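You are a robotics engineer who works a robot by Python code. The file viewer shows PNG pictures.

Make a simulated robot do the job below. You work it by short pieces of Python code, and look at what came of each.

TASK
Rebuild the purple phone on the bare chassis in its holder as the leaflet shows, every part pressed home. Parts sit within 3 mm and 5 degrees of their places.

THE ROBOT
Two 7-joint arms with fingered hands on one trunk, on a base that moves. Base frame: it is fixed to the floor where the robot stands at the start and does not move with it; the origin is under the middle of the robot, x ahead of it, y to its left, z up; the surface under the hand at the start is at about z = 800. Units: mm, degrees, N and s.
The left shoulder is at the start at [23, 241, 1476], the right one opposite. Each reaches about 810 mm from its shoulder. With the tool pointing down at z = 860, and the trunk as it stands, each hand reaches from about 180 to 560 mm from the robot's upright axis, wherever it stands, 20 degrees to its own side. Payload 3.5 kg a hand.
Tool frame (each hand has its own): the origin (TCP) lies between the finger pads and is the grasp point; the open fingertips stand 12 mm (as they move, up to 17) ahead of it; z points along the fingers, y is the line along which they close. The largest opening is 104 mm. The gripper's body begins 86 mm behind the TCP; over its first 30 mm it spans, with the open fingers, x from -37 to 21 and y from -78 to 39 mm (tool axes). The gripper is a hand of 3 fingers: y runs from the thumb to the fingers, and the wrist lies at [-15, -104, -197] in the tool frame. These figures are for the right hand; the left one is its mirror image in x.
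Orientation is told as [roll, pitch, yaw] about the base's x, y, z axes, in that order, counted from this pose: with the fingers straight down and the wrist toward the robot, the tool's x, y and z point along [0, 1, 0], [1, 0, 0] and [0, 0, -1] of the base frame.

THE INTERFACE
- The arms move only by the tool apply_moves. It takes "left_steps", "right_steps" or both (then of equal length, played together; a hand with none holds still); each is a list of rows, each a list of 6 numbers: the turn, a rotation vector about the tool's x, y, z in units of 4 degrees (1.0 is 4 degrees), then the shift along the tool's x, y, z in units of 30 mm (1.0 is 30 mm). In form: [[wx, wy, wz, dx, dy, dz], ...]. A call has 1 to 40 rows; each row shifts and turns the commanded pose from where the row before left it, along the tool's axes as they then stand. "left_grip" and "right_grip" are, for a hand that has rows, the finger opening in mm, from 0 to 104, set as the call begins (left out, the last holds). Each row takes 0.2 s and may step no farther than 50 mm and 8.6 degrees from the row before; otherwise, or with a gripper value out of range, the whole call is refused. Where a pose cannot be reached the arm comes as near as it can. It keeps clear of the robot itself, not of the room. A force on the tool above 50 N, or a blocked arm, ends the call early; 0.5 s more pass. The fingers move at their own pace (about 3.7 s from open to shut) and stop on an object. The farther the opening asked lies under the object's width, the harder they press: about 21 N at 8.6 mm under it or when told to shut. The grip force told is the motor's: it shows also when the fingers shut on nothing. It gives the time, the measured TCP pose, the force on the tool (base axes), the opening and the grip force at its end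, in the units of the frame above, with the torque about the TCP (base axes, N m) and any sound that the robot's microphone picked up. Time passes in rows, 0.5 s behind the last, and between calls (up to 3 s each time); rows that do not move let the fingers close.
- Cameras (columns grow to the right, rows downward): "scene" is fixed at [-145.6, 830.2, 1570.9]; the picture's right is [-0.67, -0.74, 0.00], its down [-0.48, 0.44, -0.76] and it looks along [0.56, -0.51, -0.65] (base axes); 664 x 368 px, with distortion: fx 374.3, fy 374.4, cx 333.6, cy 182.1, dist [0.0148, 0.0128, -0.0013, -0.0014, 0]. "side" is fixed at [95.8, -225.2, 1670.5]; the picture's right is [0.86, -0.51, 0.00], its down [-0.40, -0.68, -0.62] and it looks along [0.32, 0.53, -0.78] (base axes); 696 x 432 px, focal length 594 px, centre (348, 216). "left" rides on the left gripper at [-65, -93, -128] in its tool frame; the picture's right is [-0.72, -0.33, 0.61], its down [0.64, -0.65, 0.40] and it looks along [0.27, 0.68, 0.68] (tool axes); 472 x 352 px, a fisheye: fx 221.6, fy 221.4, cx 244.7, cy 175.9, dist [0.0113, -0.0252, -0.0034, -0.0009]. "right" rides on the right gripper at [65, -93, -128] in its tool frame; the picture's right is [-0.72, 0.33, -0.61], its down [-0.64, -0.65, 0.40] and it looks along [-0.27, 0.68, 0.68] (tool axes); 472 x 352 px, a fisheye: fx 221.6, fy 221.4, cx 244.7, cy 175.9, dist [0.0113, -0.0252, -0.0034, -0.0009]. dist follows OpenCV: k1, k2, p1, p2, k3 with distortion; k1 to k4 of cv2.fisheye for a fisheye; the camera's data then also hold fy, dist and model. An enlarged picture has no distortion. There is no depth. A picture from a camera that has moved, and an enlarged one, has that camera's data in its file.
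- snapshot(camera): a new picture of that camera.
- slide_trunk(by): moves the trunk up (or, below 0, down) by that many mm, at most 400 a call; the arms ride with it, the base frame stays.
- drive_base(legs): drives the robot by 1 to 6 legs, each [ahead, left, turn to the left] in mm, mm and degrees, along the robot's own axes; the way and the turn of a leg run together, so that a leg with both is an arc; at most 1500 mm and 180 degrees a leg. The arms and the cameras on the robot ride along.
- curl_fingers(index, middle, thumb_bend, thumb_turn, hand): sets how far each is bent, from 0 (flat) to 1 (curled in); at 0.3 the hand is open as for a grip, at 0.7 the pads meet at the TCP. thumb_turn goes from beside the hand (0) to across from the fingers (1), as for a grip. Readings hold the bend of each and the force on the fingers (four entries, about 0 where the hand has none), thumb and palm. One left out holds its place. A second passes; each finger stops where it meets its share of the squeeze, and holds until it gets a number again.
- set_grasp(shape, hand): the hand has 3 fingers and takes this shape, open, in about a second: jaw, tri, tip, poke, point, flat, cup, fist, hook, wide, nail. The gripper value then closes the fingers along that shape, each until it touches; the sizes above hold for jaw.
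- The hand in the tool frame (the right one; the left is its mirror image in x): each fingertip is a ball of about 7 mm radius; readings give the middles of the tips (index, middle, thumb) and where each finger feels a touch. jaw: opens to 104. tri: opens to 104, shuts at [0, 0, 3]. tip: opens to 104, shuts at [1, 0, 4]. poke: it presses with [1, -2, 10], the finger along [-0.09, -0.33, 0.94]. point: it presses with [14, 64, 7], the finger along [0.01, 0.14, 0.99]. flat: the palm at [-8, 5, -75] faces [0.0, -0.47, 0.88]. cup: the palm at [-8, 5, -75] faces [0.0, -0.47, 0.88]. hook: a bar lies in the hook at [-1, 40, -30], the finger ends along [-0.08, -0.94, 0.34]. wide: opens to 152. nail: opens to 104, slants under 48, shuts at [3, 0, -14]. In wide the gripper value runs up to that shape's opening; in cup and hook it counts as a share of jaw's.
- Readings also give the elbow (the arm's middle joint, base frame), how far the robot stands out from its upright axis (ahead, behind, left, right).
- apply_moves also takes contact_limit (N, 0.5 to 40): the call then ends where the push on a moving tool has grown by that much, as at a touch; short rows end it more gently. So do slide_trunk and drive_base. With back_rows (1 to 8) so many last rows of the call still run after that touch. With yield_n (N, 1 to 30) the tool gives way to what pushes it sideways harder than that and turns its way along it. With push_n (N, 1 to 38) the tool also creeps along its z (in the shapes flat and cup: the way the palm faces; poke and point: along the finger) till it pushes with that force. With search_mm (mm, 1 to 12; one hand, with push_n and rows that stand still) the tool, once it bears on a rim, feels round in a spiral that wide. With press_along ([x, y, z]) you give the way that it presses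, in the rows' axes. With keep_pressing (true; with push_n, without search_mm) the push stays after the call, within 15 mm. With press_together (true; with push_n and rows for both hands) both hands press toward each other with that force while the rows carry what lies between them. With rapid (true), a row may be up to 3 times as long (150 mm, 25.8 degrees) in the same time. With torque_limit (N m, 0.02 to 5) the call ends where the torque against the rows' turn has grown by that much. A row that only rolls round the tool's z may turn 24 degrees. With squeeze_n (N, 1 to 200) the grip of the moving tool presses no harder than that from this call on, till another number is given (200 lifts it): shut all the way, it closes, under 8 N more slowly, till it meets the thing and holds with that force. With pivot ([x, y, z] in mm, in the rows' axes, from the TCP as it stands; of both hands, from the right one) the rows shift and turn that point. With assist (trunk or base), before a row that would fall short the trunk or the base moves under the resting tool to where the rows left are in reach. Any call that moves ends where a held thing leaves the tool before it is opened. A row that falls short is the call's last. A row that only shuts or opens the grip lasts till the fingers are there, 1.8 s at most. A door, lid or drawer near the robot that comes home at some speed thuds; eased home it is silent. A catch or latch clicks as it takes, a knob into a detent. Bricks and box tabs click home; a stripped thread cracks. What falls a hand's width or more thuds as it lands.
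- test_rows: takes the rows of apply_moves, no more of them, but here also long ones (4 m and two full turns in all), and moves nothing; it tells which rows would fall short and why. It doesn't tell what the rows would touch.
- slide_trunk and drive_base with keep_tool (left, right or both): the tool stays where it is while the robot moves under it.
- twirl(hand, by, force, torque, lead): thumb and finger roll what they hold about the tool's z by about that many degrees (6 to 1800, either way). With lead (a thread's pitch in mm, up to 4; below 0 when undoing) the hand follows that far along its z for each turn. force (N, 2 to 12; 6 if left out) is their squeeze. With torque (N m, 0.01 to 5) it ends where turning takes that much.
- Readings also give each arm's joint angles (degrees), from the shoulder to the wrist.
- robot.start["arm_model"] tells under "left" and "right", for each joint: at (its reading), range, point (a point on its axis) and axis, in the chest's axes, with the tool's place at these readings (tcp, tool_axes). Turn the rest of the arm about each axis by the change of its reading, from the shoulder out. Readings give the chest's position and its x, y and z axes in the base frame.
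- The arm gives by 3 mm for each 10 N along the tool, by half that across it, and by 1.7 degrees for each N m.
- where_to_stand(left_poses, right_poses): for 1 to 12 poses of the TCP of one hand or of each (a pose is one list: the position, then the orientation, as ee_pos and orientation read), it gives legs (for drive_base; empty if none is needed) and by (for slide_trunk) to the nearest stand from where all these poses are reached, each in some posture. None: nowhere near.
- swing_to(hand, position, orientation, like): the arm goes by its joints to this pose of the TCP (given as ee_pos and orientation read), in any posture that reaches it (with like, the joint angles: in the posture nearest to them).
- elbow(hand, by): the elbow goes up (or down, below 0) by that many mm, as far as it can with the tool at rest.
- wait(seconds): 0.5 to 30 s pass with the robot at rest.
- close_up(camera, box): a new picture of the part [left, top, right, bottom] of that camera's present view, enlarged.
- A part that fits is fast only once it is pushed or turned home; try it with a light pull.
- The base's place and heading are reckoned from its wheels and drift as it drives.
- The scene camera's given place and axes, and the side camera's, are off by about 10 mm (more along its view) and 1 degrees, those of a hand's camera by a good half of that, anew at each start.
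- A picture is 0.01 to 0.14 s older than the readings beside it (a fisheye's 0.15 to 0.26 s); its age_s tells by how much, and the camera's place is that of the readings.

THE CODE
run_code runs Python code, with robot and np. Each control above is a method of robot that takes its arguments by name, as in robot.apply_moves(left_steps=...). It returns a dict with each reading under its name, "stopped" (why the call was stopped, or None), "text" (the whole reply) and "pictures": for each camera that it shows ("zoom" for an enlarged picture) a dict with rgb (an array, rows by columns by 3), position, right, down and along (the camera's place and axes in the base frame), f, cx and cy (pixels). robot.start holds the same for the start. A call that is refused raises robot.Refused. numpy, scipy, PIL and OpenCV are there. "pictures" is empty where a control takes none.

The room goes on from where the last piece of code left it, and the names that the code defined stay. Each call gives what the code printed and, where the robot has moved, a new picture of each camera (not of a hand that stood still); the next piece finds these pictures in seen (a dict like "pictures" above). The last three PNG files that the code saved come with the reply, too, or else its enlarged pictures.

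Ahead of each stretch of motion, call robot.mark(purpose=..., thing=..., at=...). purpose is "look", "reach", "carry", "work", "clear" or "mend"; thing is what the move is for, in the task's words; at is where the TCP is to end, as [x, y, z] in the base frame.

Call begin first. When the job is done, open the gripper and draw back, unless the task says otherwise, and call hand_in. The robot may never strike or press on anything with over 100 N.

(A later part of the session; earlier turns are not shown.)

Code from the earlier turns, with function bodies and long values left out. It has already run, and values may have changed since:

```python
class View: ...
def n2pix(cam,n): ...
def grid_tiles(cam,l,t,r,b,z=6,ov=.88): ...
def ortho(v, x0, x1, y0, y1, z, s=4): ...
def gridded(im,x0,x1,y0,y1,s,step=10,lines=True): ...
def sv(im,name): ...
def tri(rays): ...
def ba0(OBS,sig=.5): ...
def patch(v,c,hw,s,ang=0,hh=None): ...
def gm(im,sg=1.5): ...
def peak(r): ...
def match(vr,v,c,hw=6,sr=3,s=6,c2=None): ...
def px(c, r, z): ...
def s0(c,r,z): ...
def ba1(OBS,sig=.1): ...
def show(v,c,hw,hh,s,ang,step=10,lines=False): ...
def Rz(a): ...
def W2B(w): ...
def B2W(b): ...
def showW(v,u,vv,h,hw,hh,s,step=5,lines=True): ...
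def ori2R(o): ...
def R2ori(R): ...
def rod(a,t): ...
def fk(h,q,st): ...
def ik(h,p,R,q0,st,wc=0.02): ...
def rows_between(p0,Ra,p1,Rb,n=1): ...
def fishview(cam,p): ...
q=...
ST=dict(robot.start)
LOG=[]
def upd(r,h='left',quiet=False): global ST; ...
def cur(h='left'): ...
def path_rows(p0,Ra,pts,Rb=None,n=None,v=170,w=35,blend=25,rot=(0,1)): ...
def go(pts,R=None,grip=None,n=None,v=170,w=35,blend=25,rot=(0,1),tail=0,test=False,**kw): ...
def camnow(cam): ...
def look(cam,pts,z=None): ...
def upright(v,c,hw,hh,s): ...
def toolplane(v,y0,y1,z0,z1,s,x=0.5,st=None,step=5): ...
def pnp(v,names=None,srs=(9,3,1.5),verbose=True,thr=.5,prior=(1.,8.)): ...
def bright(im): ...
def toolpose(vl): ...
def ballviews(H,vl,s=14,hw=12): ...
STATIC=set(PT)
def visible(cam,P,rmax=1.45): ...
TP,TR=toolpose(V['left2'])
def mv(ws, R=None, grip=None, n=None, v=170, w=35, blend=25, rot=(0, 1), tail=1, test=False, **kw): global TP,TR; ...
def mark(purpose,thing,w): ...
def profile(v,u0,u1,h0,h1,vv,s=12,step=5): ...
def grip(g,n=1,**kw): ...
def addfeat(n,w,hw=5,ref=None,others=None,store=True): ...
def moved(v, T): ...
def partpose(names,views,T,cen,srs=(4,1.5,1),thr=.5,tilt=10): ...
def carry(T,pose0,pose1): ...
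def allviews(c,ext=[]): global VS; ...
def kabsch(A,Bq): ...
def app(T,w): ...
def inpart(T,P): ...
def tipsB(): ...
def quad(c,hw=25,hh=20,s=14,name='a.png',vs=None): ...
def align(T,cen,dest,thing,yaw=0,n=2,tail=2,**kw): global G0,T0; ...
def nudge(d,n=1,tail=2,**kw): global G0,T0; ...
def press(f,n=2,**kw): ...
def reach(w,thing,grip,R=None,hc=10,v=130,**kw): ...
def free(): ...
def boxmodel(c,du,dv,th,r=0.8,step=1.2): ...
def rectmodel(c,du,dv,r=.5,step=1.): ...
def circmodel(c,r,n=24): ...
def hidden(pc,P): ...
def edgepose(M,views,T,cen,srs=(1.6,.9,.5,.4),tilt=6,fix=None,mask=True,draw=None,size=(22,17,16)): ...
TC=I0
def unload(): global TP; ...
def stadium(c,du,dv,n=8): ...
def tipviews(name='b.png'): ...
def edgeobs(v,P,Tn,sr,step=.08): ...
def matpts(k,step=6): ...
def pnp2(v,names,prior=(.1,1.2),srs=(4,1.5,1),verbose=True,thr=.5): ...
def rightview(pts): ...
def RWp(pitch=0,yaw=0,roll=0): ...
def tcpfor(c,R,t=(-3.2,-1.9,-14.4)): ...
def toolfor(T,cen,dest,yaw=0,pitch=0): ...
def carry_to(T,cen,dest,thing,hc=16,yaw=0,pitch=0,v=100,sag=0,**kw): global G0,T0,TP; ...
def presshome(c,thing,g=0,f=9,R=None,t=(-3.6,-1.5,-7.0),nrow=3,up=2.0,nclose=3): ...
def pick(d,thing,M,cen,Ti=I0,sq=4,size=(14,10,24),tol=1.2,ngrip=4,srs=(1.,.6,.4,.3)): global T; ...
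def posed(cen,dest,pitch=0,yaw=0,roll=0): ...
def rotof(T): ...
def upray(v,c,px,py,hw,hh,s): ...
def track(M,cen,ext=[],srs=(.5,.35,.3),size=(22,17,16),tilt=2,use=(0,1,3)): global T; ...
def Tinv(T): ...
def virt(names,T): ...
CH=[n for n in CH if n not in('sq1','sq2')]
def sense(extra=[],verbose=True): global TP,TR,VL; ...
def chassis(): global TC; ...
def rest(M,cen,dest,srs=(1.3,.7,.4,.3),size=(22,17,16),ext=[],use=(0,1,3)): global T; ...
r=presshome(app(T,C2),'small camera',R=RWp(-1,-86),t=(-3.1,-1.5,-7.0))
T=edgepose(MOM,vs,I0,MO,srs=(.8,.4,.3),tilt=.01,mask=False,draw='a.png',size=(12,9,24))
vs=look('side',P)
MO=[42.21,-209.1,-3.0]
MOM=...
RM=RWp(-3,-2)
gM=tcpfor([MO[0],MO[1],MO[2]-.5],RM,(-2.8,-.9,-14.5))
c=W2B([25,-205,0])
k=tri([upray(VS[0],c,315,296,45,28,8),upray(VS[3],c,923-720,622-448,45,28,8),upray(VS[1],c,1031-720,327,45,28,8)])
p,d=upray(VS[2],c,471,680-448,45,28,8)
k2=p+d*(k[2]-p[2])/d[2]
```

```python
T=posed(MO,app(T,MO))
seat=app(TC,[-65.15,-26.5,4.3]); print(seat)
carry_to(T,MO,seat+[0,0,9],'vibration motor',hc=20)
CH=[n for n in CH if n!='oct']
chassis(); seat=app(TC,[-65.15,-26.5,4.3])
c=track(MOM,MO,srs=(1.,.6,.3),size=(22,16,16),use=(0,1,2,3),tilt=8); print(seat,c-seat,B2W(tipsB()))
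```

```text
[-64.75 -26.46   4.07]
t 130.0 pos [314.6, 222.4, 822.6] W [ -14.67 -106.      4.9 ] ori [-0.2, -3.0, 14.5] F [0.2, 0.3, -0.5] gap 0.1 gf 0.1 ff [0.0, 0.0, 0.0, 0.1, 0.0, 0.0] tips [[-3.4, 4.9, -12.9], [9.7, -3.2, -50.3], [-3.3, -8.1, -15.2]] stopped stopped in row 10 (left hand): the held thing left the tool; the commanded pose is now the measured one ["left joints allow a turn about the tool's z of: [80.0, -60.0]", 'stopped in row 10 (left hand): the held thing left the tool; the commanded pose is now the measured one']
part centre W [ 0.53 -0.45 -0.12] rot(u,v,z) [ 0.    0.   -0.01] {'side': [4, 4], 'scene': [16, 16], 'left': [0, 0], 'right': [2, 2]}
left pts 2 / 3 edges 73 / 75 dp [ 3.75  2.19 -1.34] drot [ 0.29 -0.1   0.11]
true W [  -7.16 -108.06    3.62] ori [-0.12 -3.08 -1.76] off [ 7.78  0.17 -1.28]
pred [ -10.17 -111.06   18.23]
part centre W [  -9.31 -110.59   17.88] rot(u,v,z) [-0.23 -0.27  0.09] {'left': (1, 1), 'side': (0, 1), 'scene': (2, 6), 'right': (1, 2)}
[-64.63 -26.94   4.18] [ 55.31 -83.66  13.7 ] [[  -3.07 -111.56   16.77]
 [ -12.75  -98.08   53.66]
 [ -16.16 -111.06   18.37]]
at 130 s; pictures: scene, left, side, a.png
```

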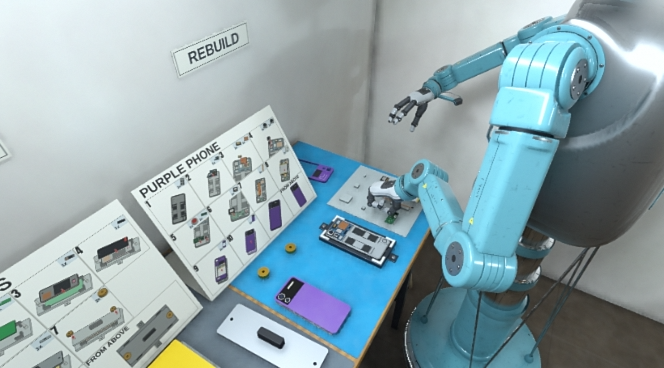

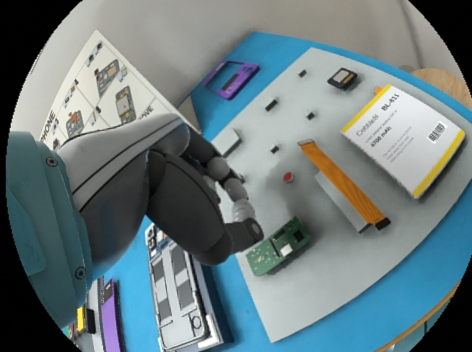

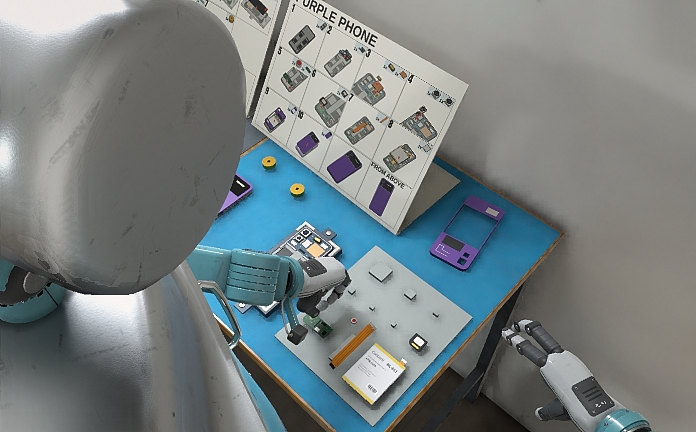

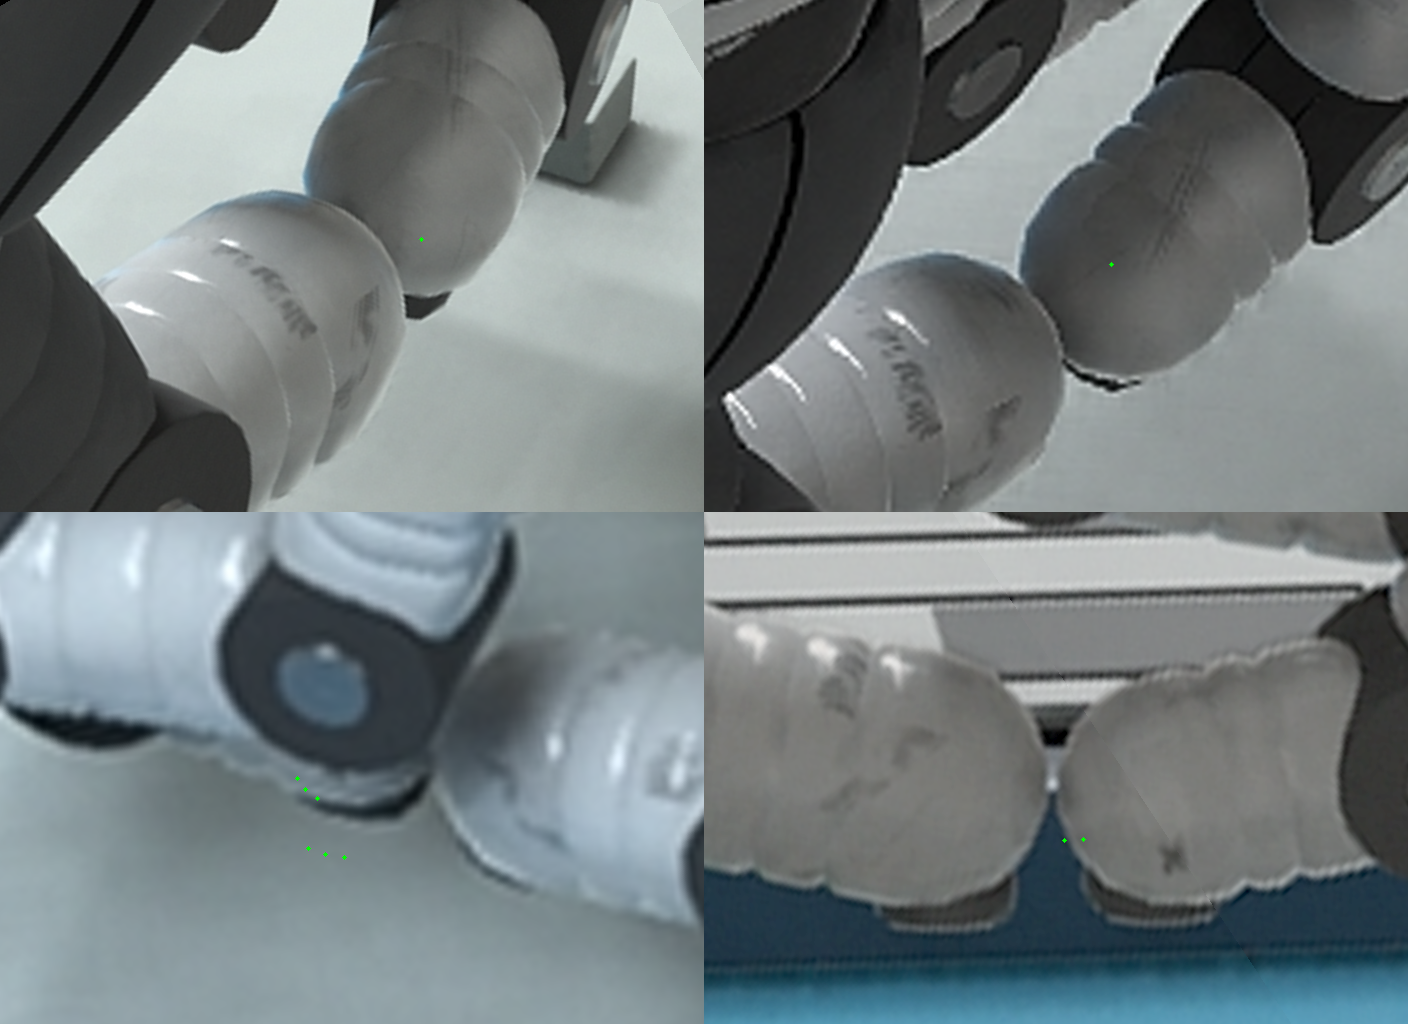

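```python
r=robot.snapshot(camera='side'); upd(r)
vs=camnow('side')
print([k for k in dir(vs) if not k.startswith('_')])
q=B2W(vs.onz(np.array([(354-348)/594,(321-216)/594]),W2B([0,0,-10.4])[2])); print(q)
allviews(q)
T=edgepose(MOM,[VS[0],VS[1],VS[3]],posed(MO,q),MO,srs=(2,1.2,.6,.3),tilt=.01,draw='a.png',size=(40,30,8)); M1=app(T,MO)
sv(showW(look('side',[W2B(M1+d) for d in([0,0,0],[-40,30,0],[40,-20,0],[-30,-40,0],[40,40,0])]),M1[0],M1[1],-6.4,70,60,7,10),'b.png')
```

```text
Traceback (most recent call last):
  File "code107", line 1, in <module>
    r=robot.snapshot(camera='side'); upd(r)
                                     ~~~^^^
  File "code19", line 9, in upd
    print('t',r['time_s'],'pos',r[h+'_ee_pos'],'W',B2W(r[h+'_ee_pos']),'ori',r[h+'_orientation'],'F',r[h+'_force'],'gap',r[h+'_finger_gap'],'gf',r[h+'_grip_force'],'ff',r[h+'_finger forces'],'tips',r[h+'_fingertips'],'stopped',r['stopped'],extra)
              ~^^^^^^^^^^
KeyError: 'time_s'
at 130 s; pictures: none, as the robot has not moved
```

```python
LOG.pop()
vs=camnow('side')
q=B2W(vs.onz(np.array([(354-348)/594,(321-216)/594]),W2B([0,0,-10.4])[2])); print(q)
allviews(q)
T=edgepose(MOM,[VS[0],VS[1],VS[3]],posed(MO,q),MO,srs=(2,1.2,.6,.3),tilt=.01,draw='a.png',size=(40,30,8)); M1=app(T,MO)
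sv(showW(look('side',[W2B(M1+d) for d in([0,0,0],[-40,30,0],[40,-20,0],[-30,-40,0],[40,40,0])]),M1[0],M1[1],-6.4,70,60,7,10),'b.png')
pl=robot.snapshot(camera='left')['pictures']['left']; print(pl['position'],camnow('left').pose()[0],ST['left_ee_pos'])
```

```text
[   3.21 -156.93  -10.4 ]
left pts 2 / 3 edges 73 / 75 dp [ 3.74  2.66 -0.91] drot [ 0.26 -0.02  0.02]
true W [  -7.13 -107.79    3.88] ori [-0.13 -3.   -1.84] off [ 7.73  0.44 -1.02]
part centre W [   3.56 -156.65  -10.1 ] rot(u,v,z) [-0.    0.    8.12] {'left': (3, 44), 'side': (39, 44), 'right': (35, 44)}
[235.3 133.6 946. ] [228.62 136.78 946.57] [314.6, 222.4, 822.6]
at 130 s; pictures: a.png, b.png
```

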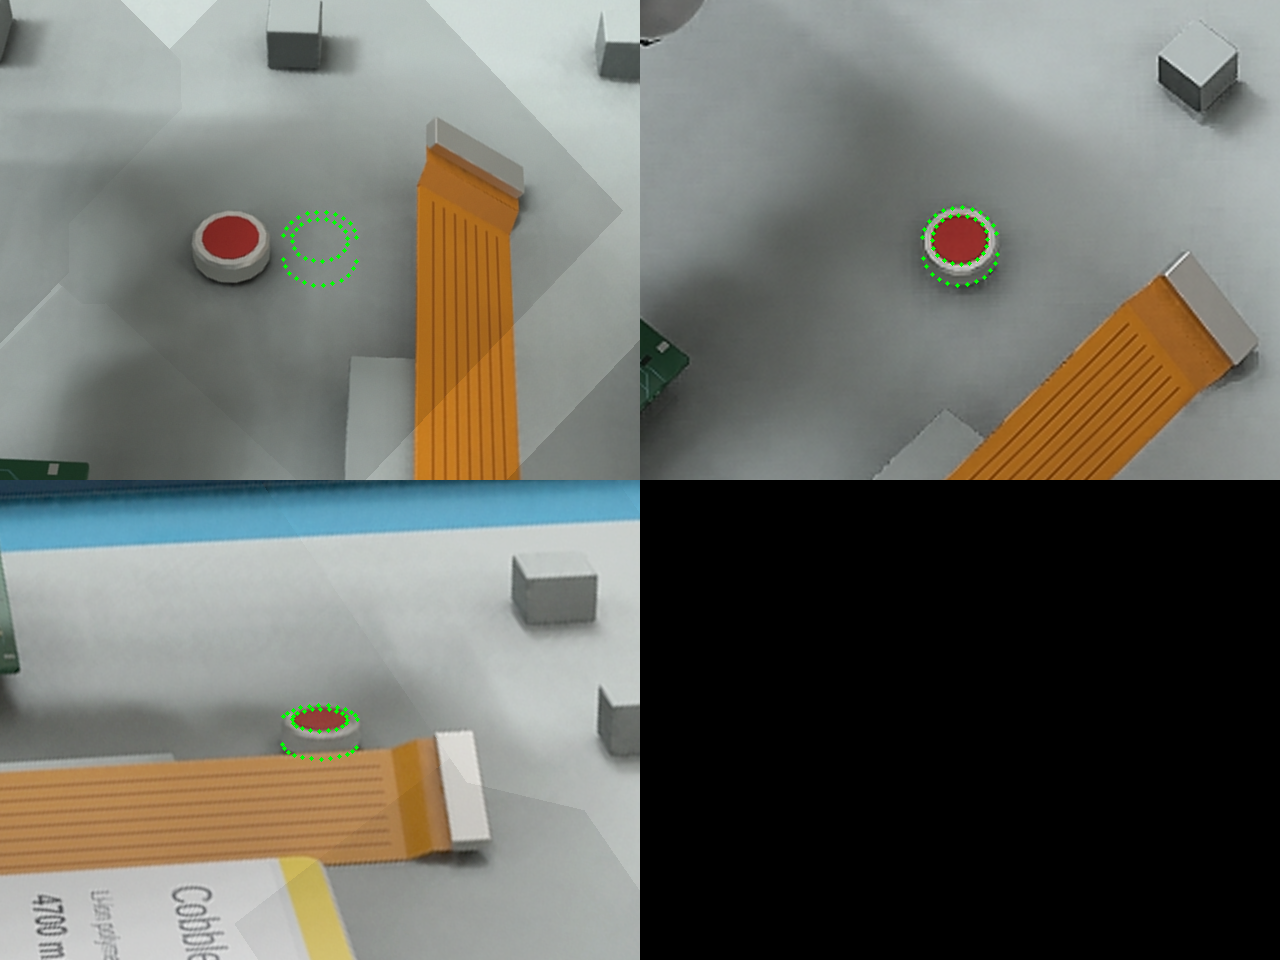

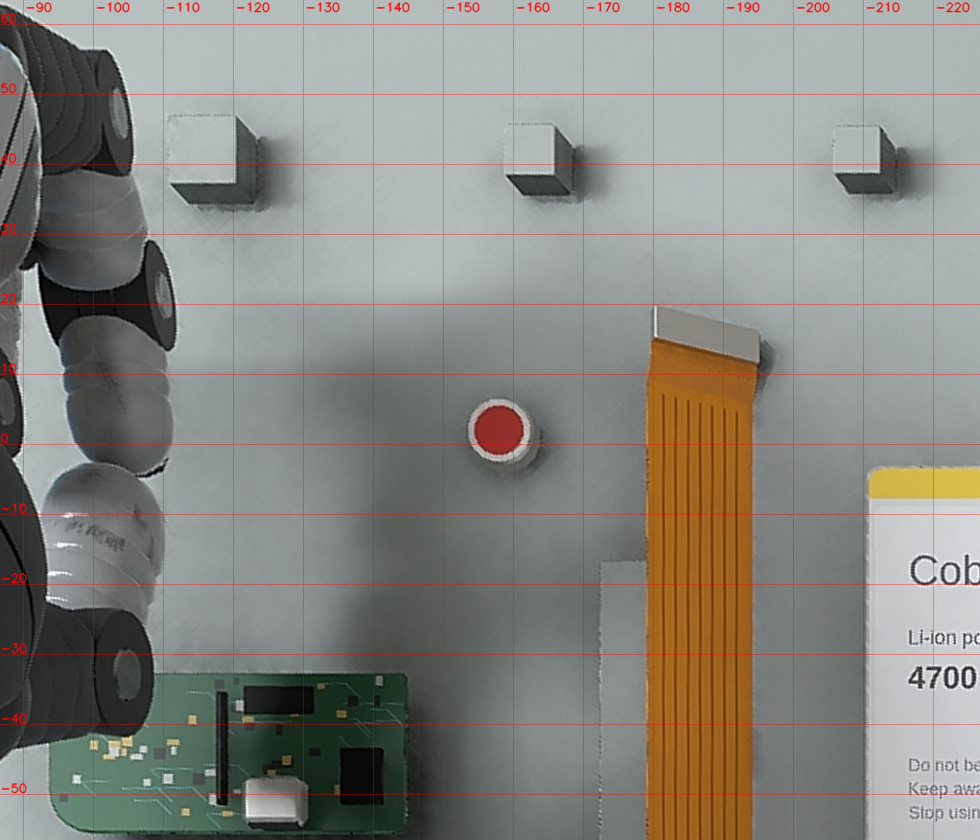

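```python
M1=np.array([3.56,-156.65,-10.3])
TP=cur()[0]+[2.3,-2.6,-1]; TR=RWp(-3,-1.85)
RM=RWp(-2,9)
gM=tcpfor([M1[0],M1[1],-13.74],RM,(-3.0,-1.0,-6.8)); print(gM)
w=gM+[0,0,9]; a=B2W(TP)
mark('mend','vibration motor',w)
mv([[w[0],w[1],0],w],RM,grip=16,v=110,blend=8,tail=2)
allviews(M1); print(B2W(tipsB()))
T=edgepose(MOM,VS,posed(MO,M1),MO,srs=(1,.6,.3),tilt=.01); print(gM-B2W(TP))
quad(M1,50,28,7)
```

```text
[   4.31 -153.49  -20.5 ]
t 131.5 pos [342.6, 184.7, 808.6] W [   1.38 -150.13   -9.1 ] ori [-0.2, -2.0, 25.3] F [-0.1, -0.2, -1.2] gap 15.7 gf 0.1 ff [0.0, 0.1, 0.1, 0.0, 0.1, 0.1] tips [[-2.8, 15.4, -13.5], [9.4, -3.4, -47.0], [-3.6, -16.0, -15.6]] stopped None ['left_mean force: [0.05, -0.01, 0.17]', 'right_mean force: [-0.09, -0.47, -0.06]', "left joints allow a turn about the tool's z of: [300.0, -30.0]"]
left pts 24 / 25 edges 47 / 47 dp [-2.06 -0.71 -0.31] drot [-0.05  0.07  0.05]
true W [   4.2  -152.67  -10.63] ori [-0.39 -1.9   8.96] off [ 3.43 -1.63 -1.53]
[[  19.38 -153.02    3.4 ]
 [  -2.21 -143.85   36.17]
 [ -11.57 -158.7     4.46]]
part centre W [   3.59 -156.67  -10.06] rot(u,v,z) [-0.    0.   -7.06] {'left': (14, 20), 'side': (28, 29), 'scene': (37, 44), 'right': (36, 44)}
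[ 0.11 -0.82 -9.87]
at 132 s; pictures: scene, left, side, a.png
```

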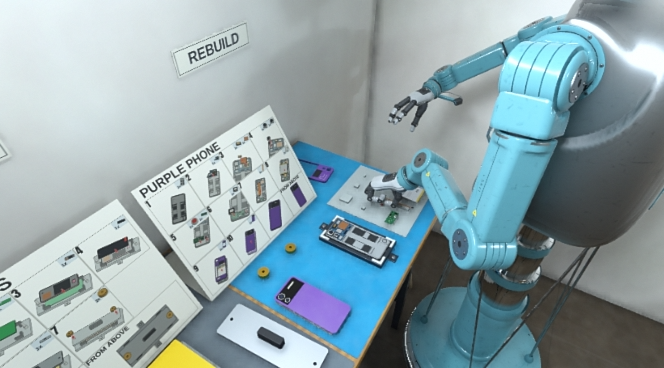

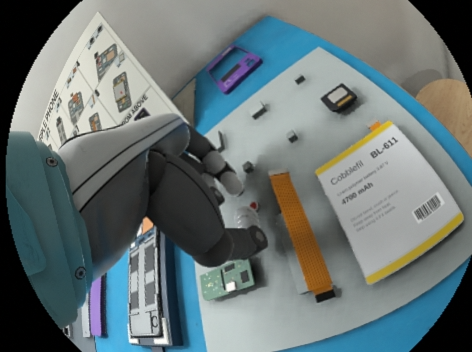

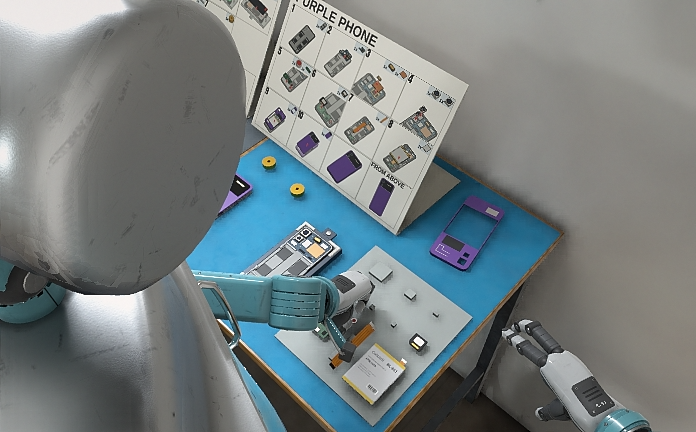

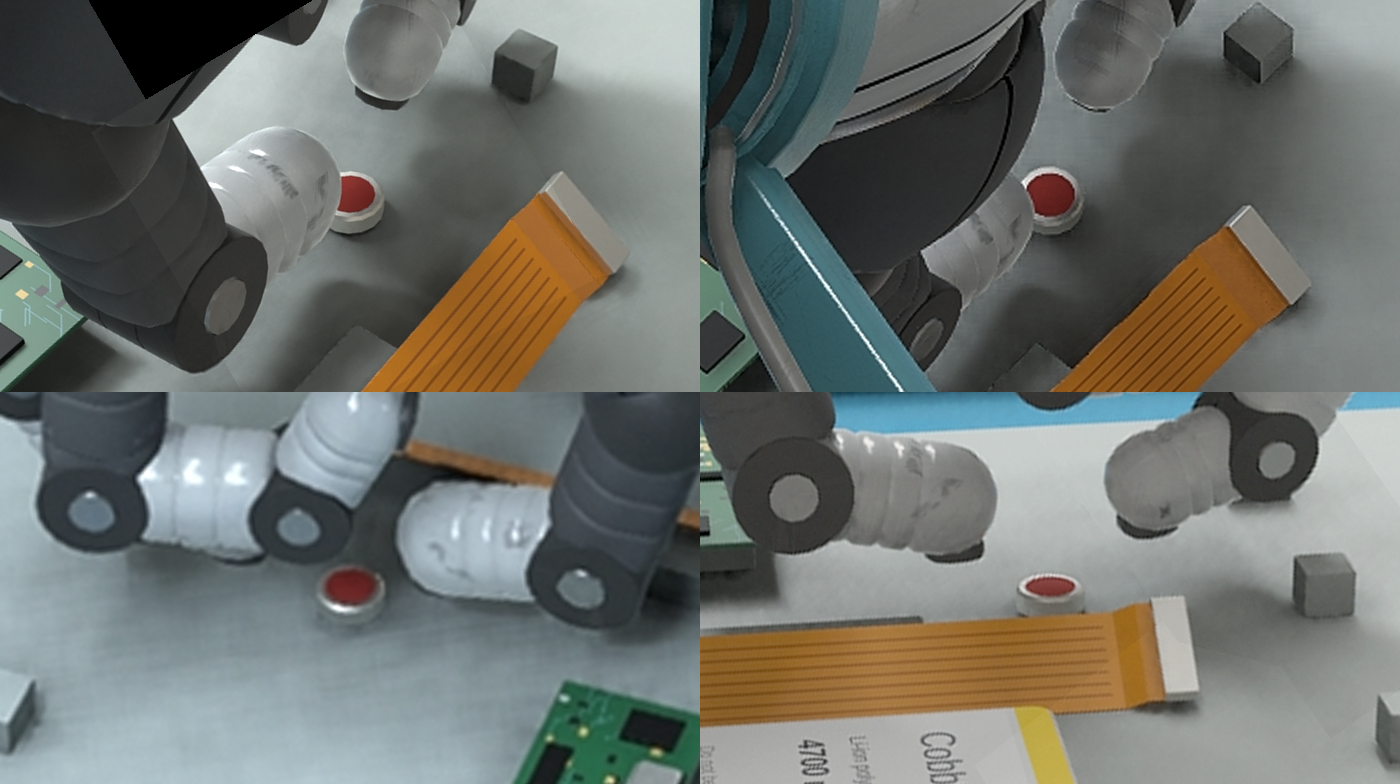

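```python
g=B2W(TP)+[.1,-.5,-8.8]; mark('mend','vibration motor',g)
mv([g],n=3,tail=2)
allviews(M1); print(B2W(tipsB())); print('motor in tool',TR.T@(W2B(M1)-TP))
quad(M1,22,14,16)
```

```text
t 132.6 pos [343.7, 185.3, 798.3] W [   2.6  -149.87  -19.4 ] ori [-0.2, -2.0, 25.2] F [0.1, -0.2, 0.2] gap 15.7 gf 0.1 ff [0.0, 0.0, 0.0, 0.1, 0.0, 0.0] tips [[-2.8, 15.4, -13.5], [9.4, -3.4, -47.0], [-3.6, -16.0, -15.6]] stopped None ['left_mean force: [-0.3, 0.1, -0.32]', 'right_mean force: [-0.31, 0.49, 0.23]', "left joints allow a turn about the tool's z of: [90.0, -30.0]"]
left pts 21 / 21 edges 39 / 39 dp [-1.83 -0.58  1.98] drot [-0.04  0.08 -0.01]
true W [   3.78 -152.89  -19.15] ori [-0.39 -1.95  8.88] off [ 1.99 -2.55  0.25]
[[  18.95 -153.26   -5.12]
 [  -2.65 -144.06   27.64]
 [ -12.   -158.89   -4.08]]
motor in tool [-3.75 -0.5  -8.85]
at 133 s; pictures: scene, left, side, a.png
```

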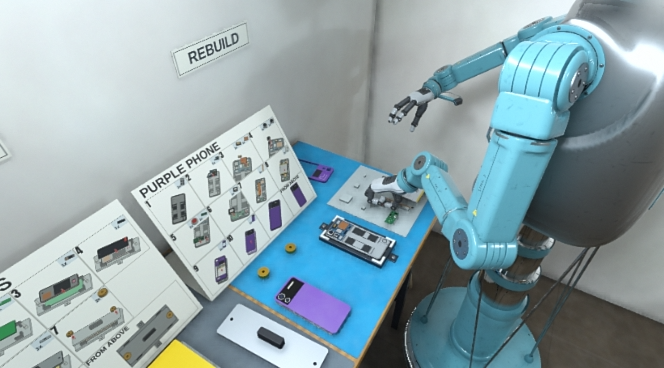

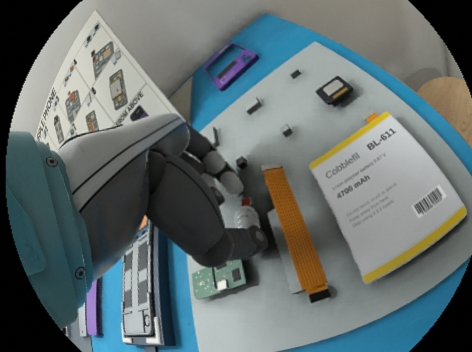

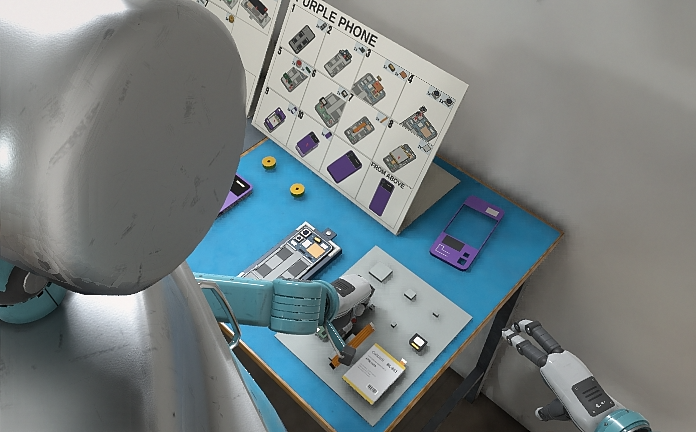

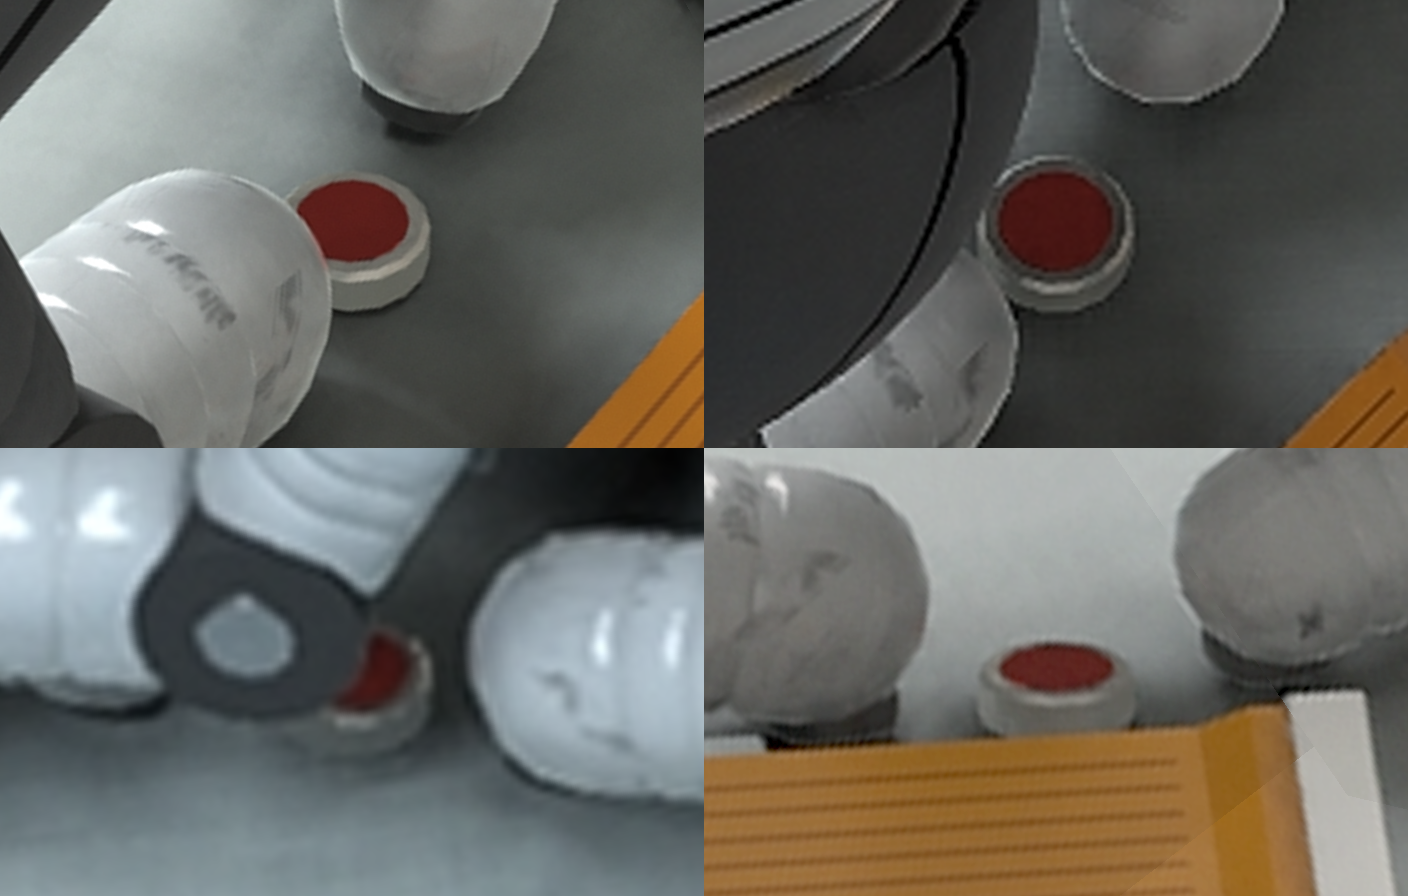

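```python
mark('mend','vibration motor',B2W(TP)-[0,0,2])
press(3,1)
grip(0,2,squeeze_n=5,push_n=3)
allviews(M1); quad(M1,22,14,16,'b.png')
T=edgepose(MOM,VS,posed(MO,M1),MO,srs=(1.6,1,.6,.3),tilt=6,draw='a.png',size=(14,10,24)); print('motor in tool',TR.T@(W2B(app(T,MO))-TP))
```

```text
t 133.1 pos [343.6, 185.0, 797.0] W [   2.42 -150.13  -20.7 ] ori [-0.2, -2.0, 25.2] F [0.4, 0.1, 0.5] gap 15.7 gf 0.0 ff [0.1, 0.0, 0.0, 0.1, 0.4, 0.0] tips [[-2.8, 15.4, -13.5], [9.4, -3.4, -47.0], [-3.6, -16.0, -15.6]] stopped None ['left_touch: [-, -, [-3.1, -16.5, -6.9]]', "left joints allow a turn about the tool's z of: [90.0, -30.0]"]
t 134.6 pos [343.6, 184.5, 796.5] W [   2.28 -150.61  -21.2 ] ori [-0.4, -2.0, 25.4] F [-0.2, -0.1, 3.1] gap 5.7 gf 4.7 ff [4.0, 0.1, 0.0, 0.0, 5.2, 0.0] tips [[-3.9, 8.1, -13.7], [9.3, -3.3, -53.2], [-1.6, -12.9, -15.7]] stopped None ['left_mean force: [-0.13, 0.02, 1.83]', 'left_touch: [[-5.3, 2.6, -10.6], -, [-4.4, -6.2, -9.4]]', 'right_mean force: [0.15, -0.04, 0.08]', "left joints allow a turn about the tool's z of: [90.0, -30.0]"]
left pts 20 / 20 edges 40 / 40 dp [-0.87 -1.48  0.88] drot [-0.11  0.08  0.03]
true W [   4.28 -152.88  -21.39] ori [-0.42 -1.95  8.89] off [ 2.57 -1.6  -0.19]
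part centre W [   2.27 -157.16  -10.15] rot(u,v,z) [-1.35 -1.66  8.63] {'left': (15, 13), 'side': (15, 15), 'scene': (9, 21), 'right': (15, 30)}
motor in tool [ -4.01  -2.26 -11.3 ]
at 135 s; pictures: scene, left, side, b.png, a.png
```

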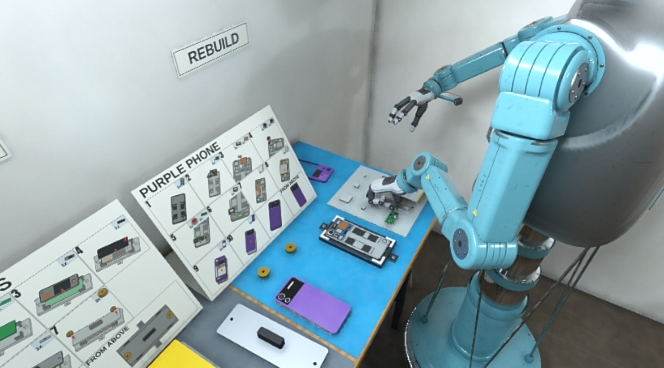

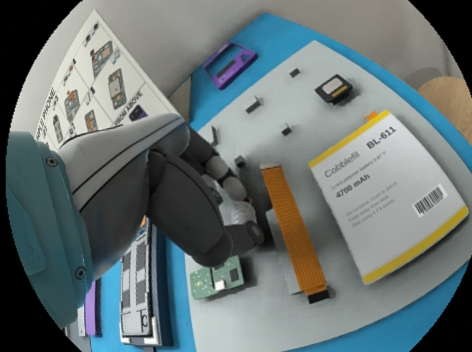

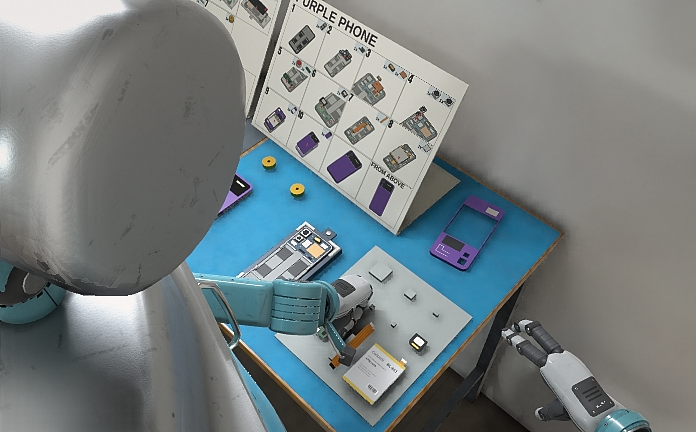

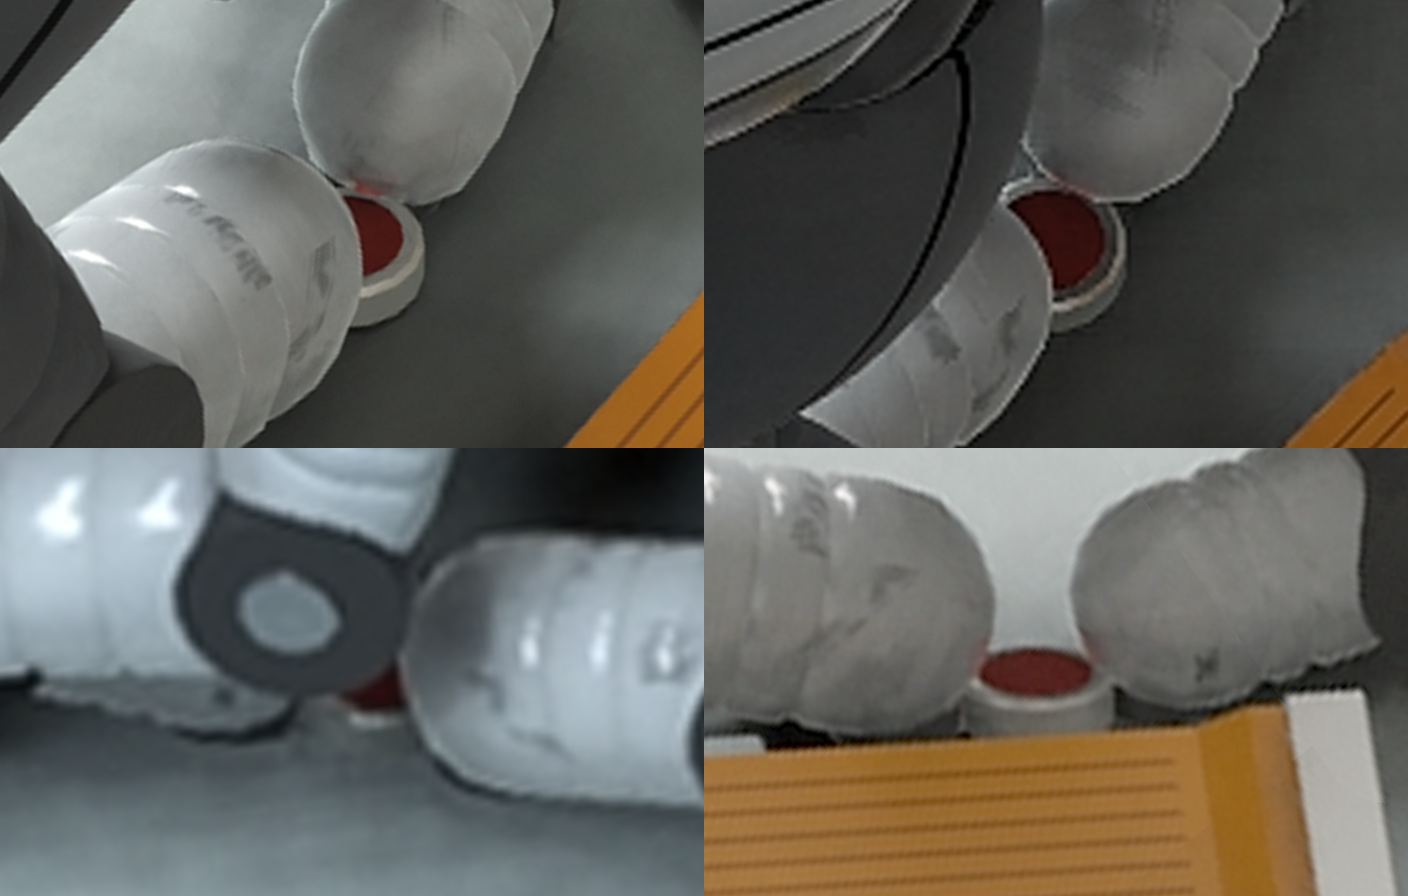

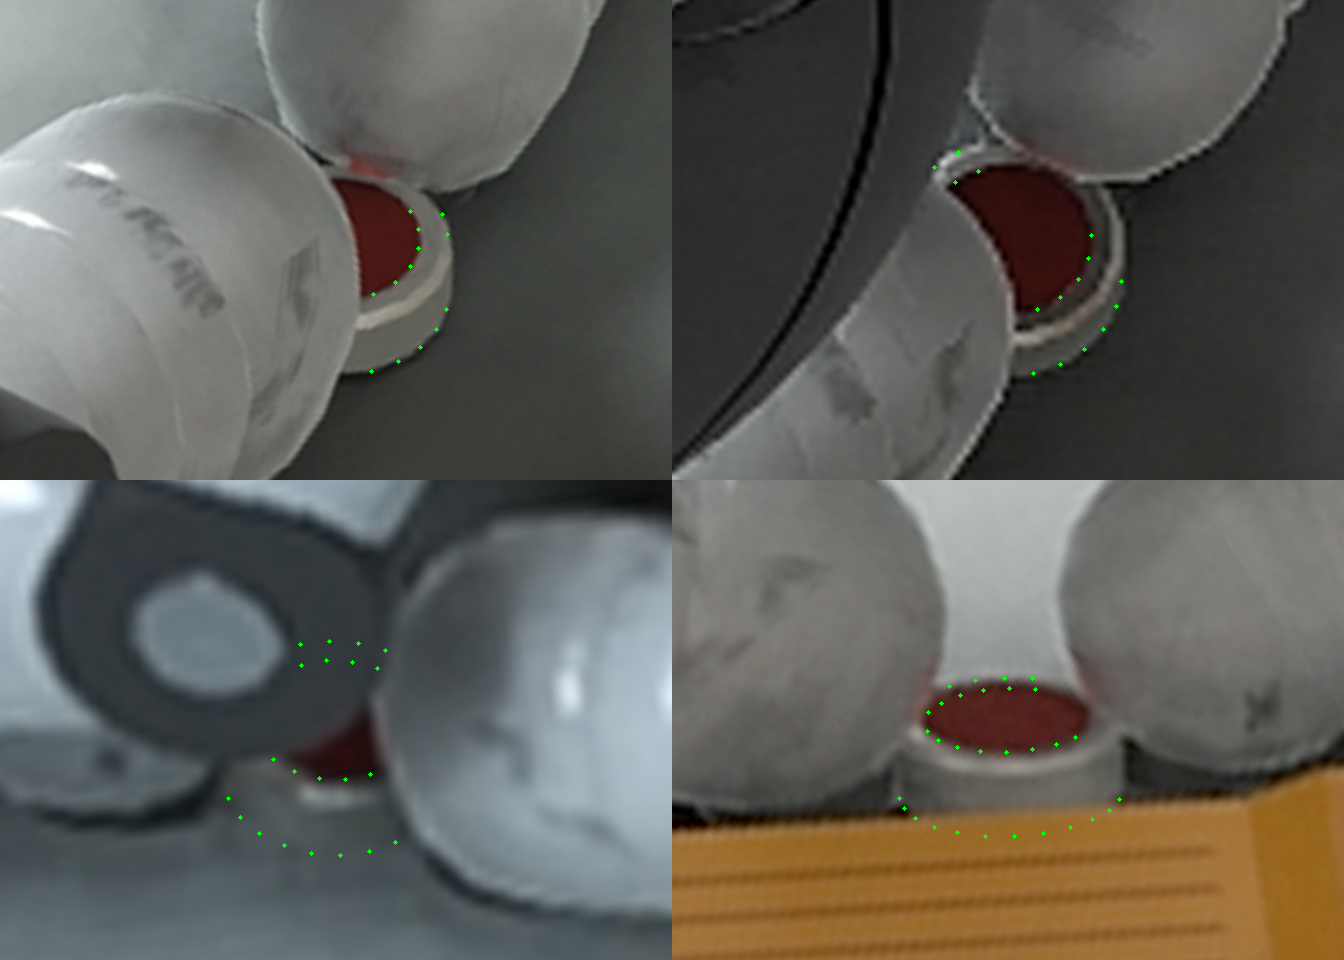

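```python
T=posed(MO,app(T,MO))
mark('carry','vibration motor',B2W(TP)+[0,0,9])
nudge([0,0,9],n=1,tail=1)
c=track(MOM,MO,srs=(1.2,.7,.4,.3),size=(14,10,24),use=(0,1,3),tilt=8); print('motor in tool',TR.T@(W2B(c)-TP))
```

```text
t 135.5 pos [343.5, 184.2, 804.9] W [   2.09 -150.87  -12.8 ] ori [-0.3, -2.0, 25.4] F [0.4, 0.3, -0.1] gap 3.8 gf 3.3 ff [1.9, 0.0, 0.0, 0.1, 1.9, 0.0] tips [[-3.8, 7.9, -12.7], [8.5, -2.5, -55.2], [-2.9, -10.3, -15.1]] stopped None ['left_touch: [[-4.5, 3.2, -8.1], -, [-5.4, -7.8, -6.6]]', "left joints allow a turn about the tool's z of: [300.0, -30.0]"]
left pts 22 / 23 edges 42 / 43 dp [-1.25 -0.06 -0.06] drot [-0.06  0.07 -0.02]
true W [   4.52 -152.34  -13.32] ori [-0.42 -1.9   8.91] off [ 2.75 -0.72 -0.52]
pred [   2.53 -156.63   -2.08]
part centre W [   2.71 -157.17   -2.09] rot(u,v,z) [11.94  3.42 -0.39] {'left': (5, 9), 'side': (5, 8), 'right': (13, 16)}
motor in tool [ -4.58  -2.16 -11.28]
at 136 s; pictures: scene, left, side, a.png
```

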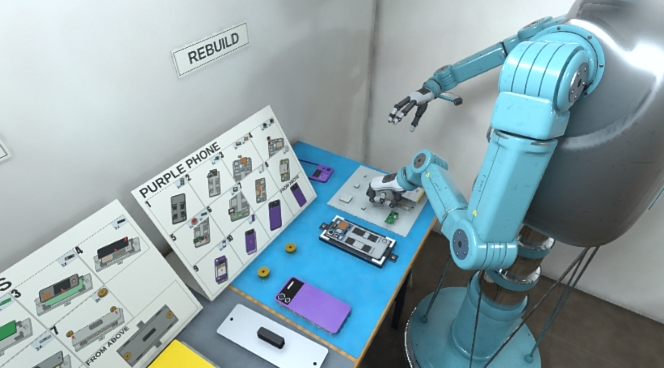

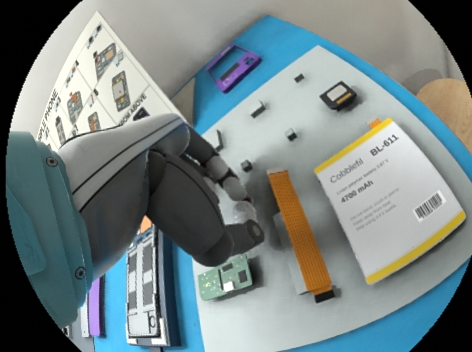

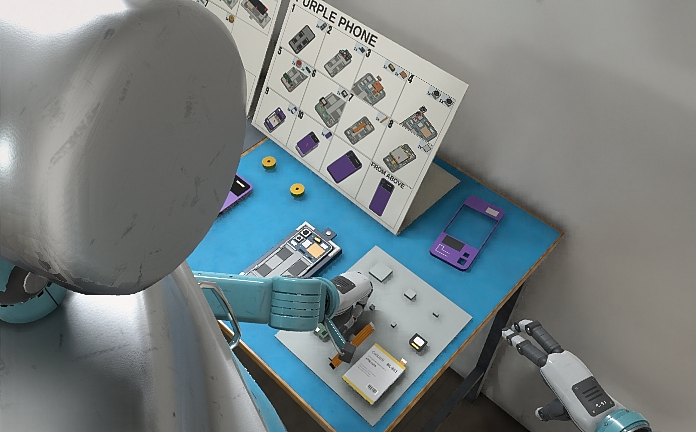

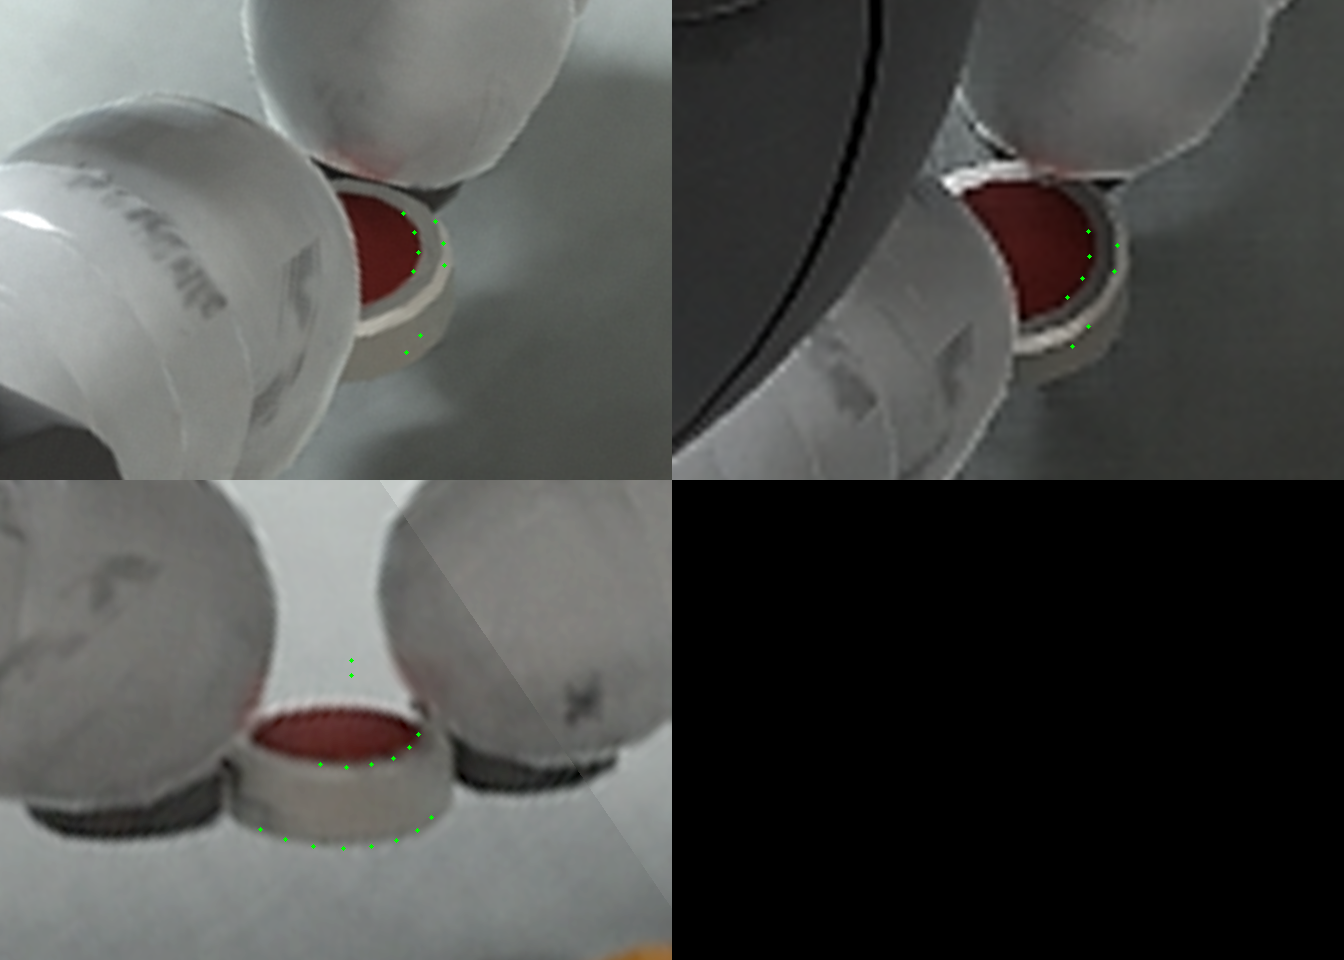

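```python
allviews(M1+[0,0,4]); quad(M1+[0,0,4],22,14,16,'b.png')
```

```text
left pts 22 / 23 edges 43 / 43 dp [-1.25 -0.06 -0.05] drot [-0.06  0.07 -0.02]
true W [   4.52 -152.35  -13.32] ori [-0.42 -1.89  8.91] off [ 2.74 -0.72 -0.52]
at 136 s; pictures: b.png
```

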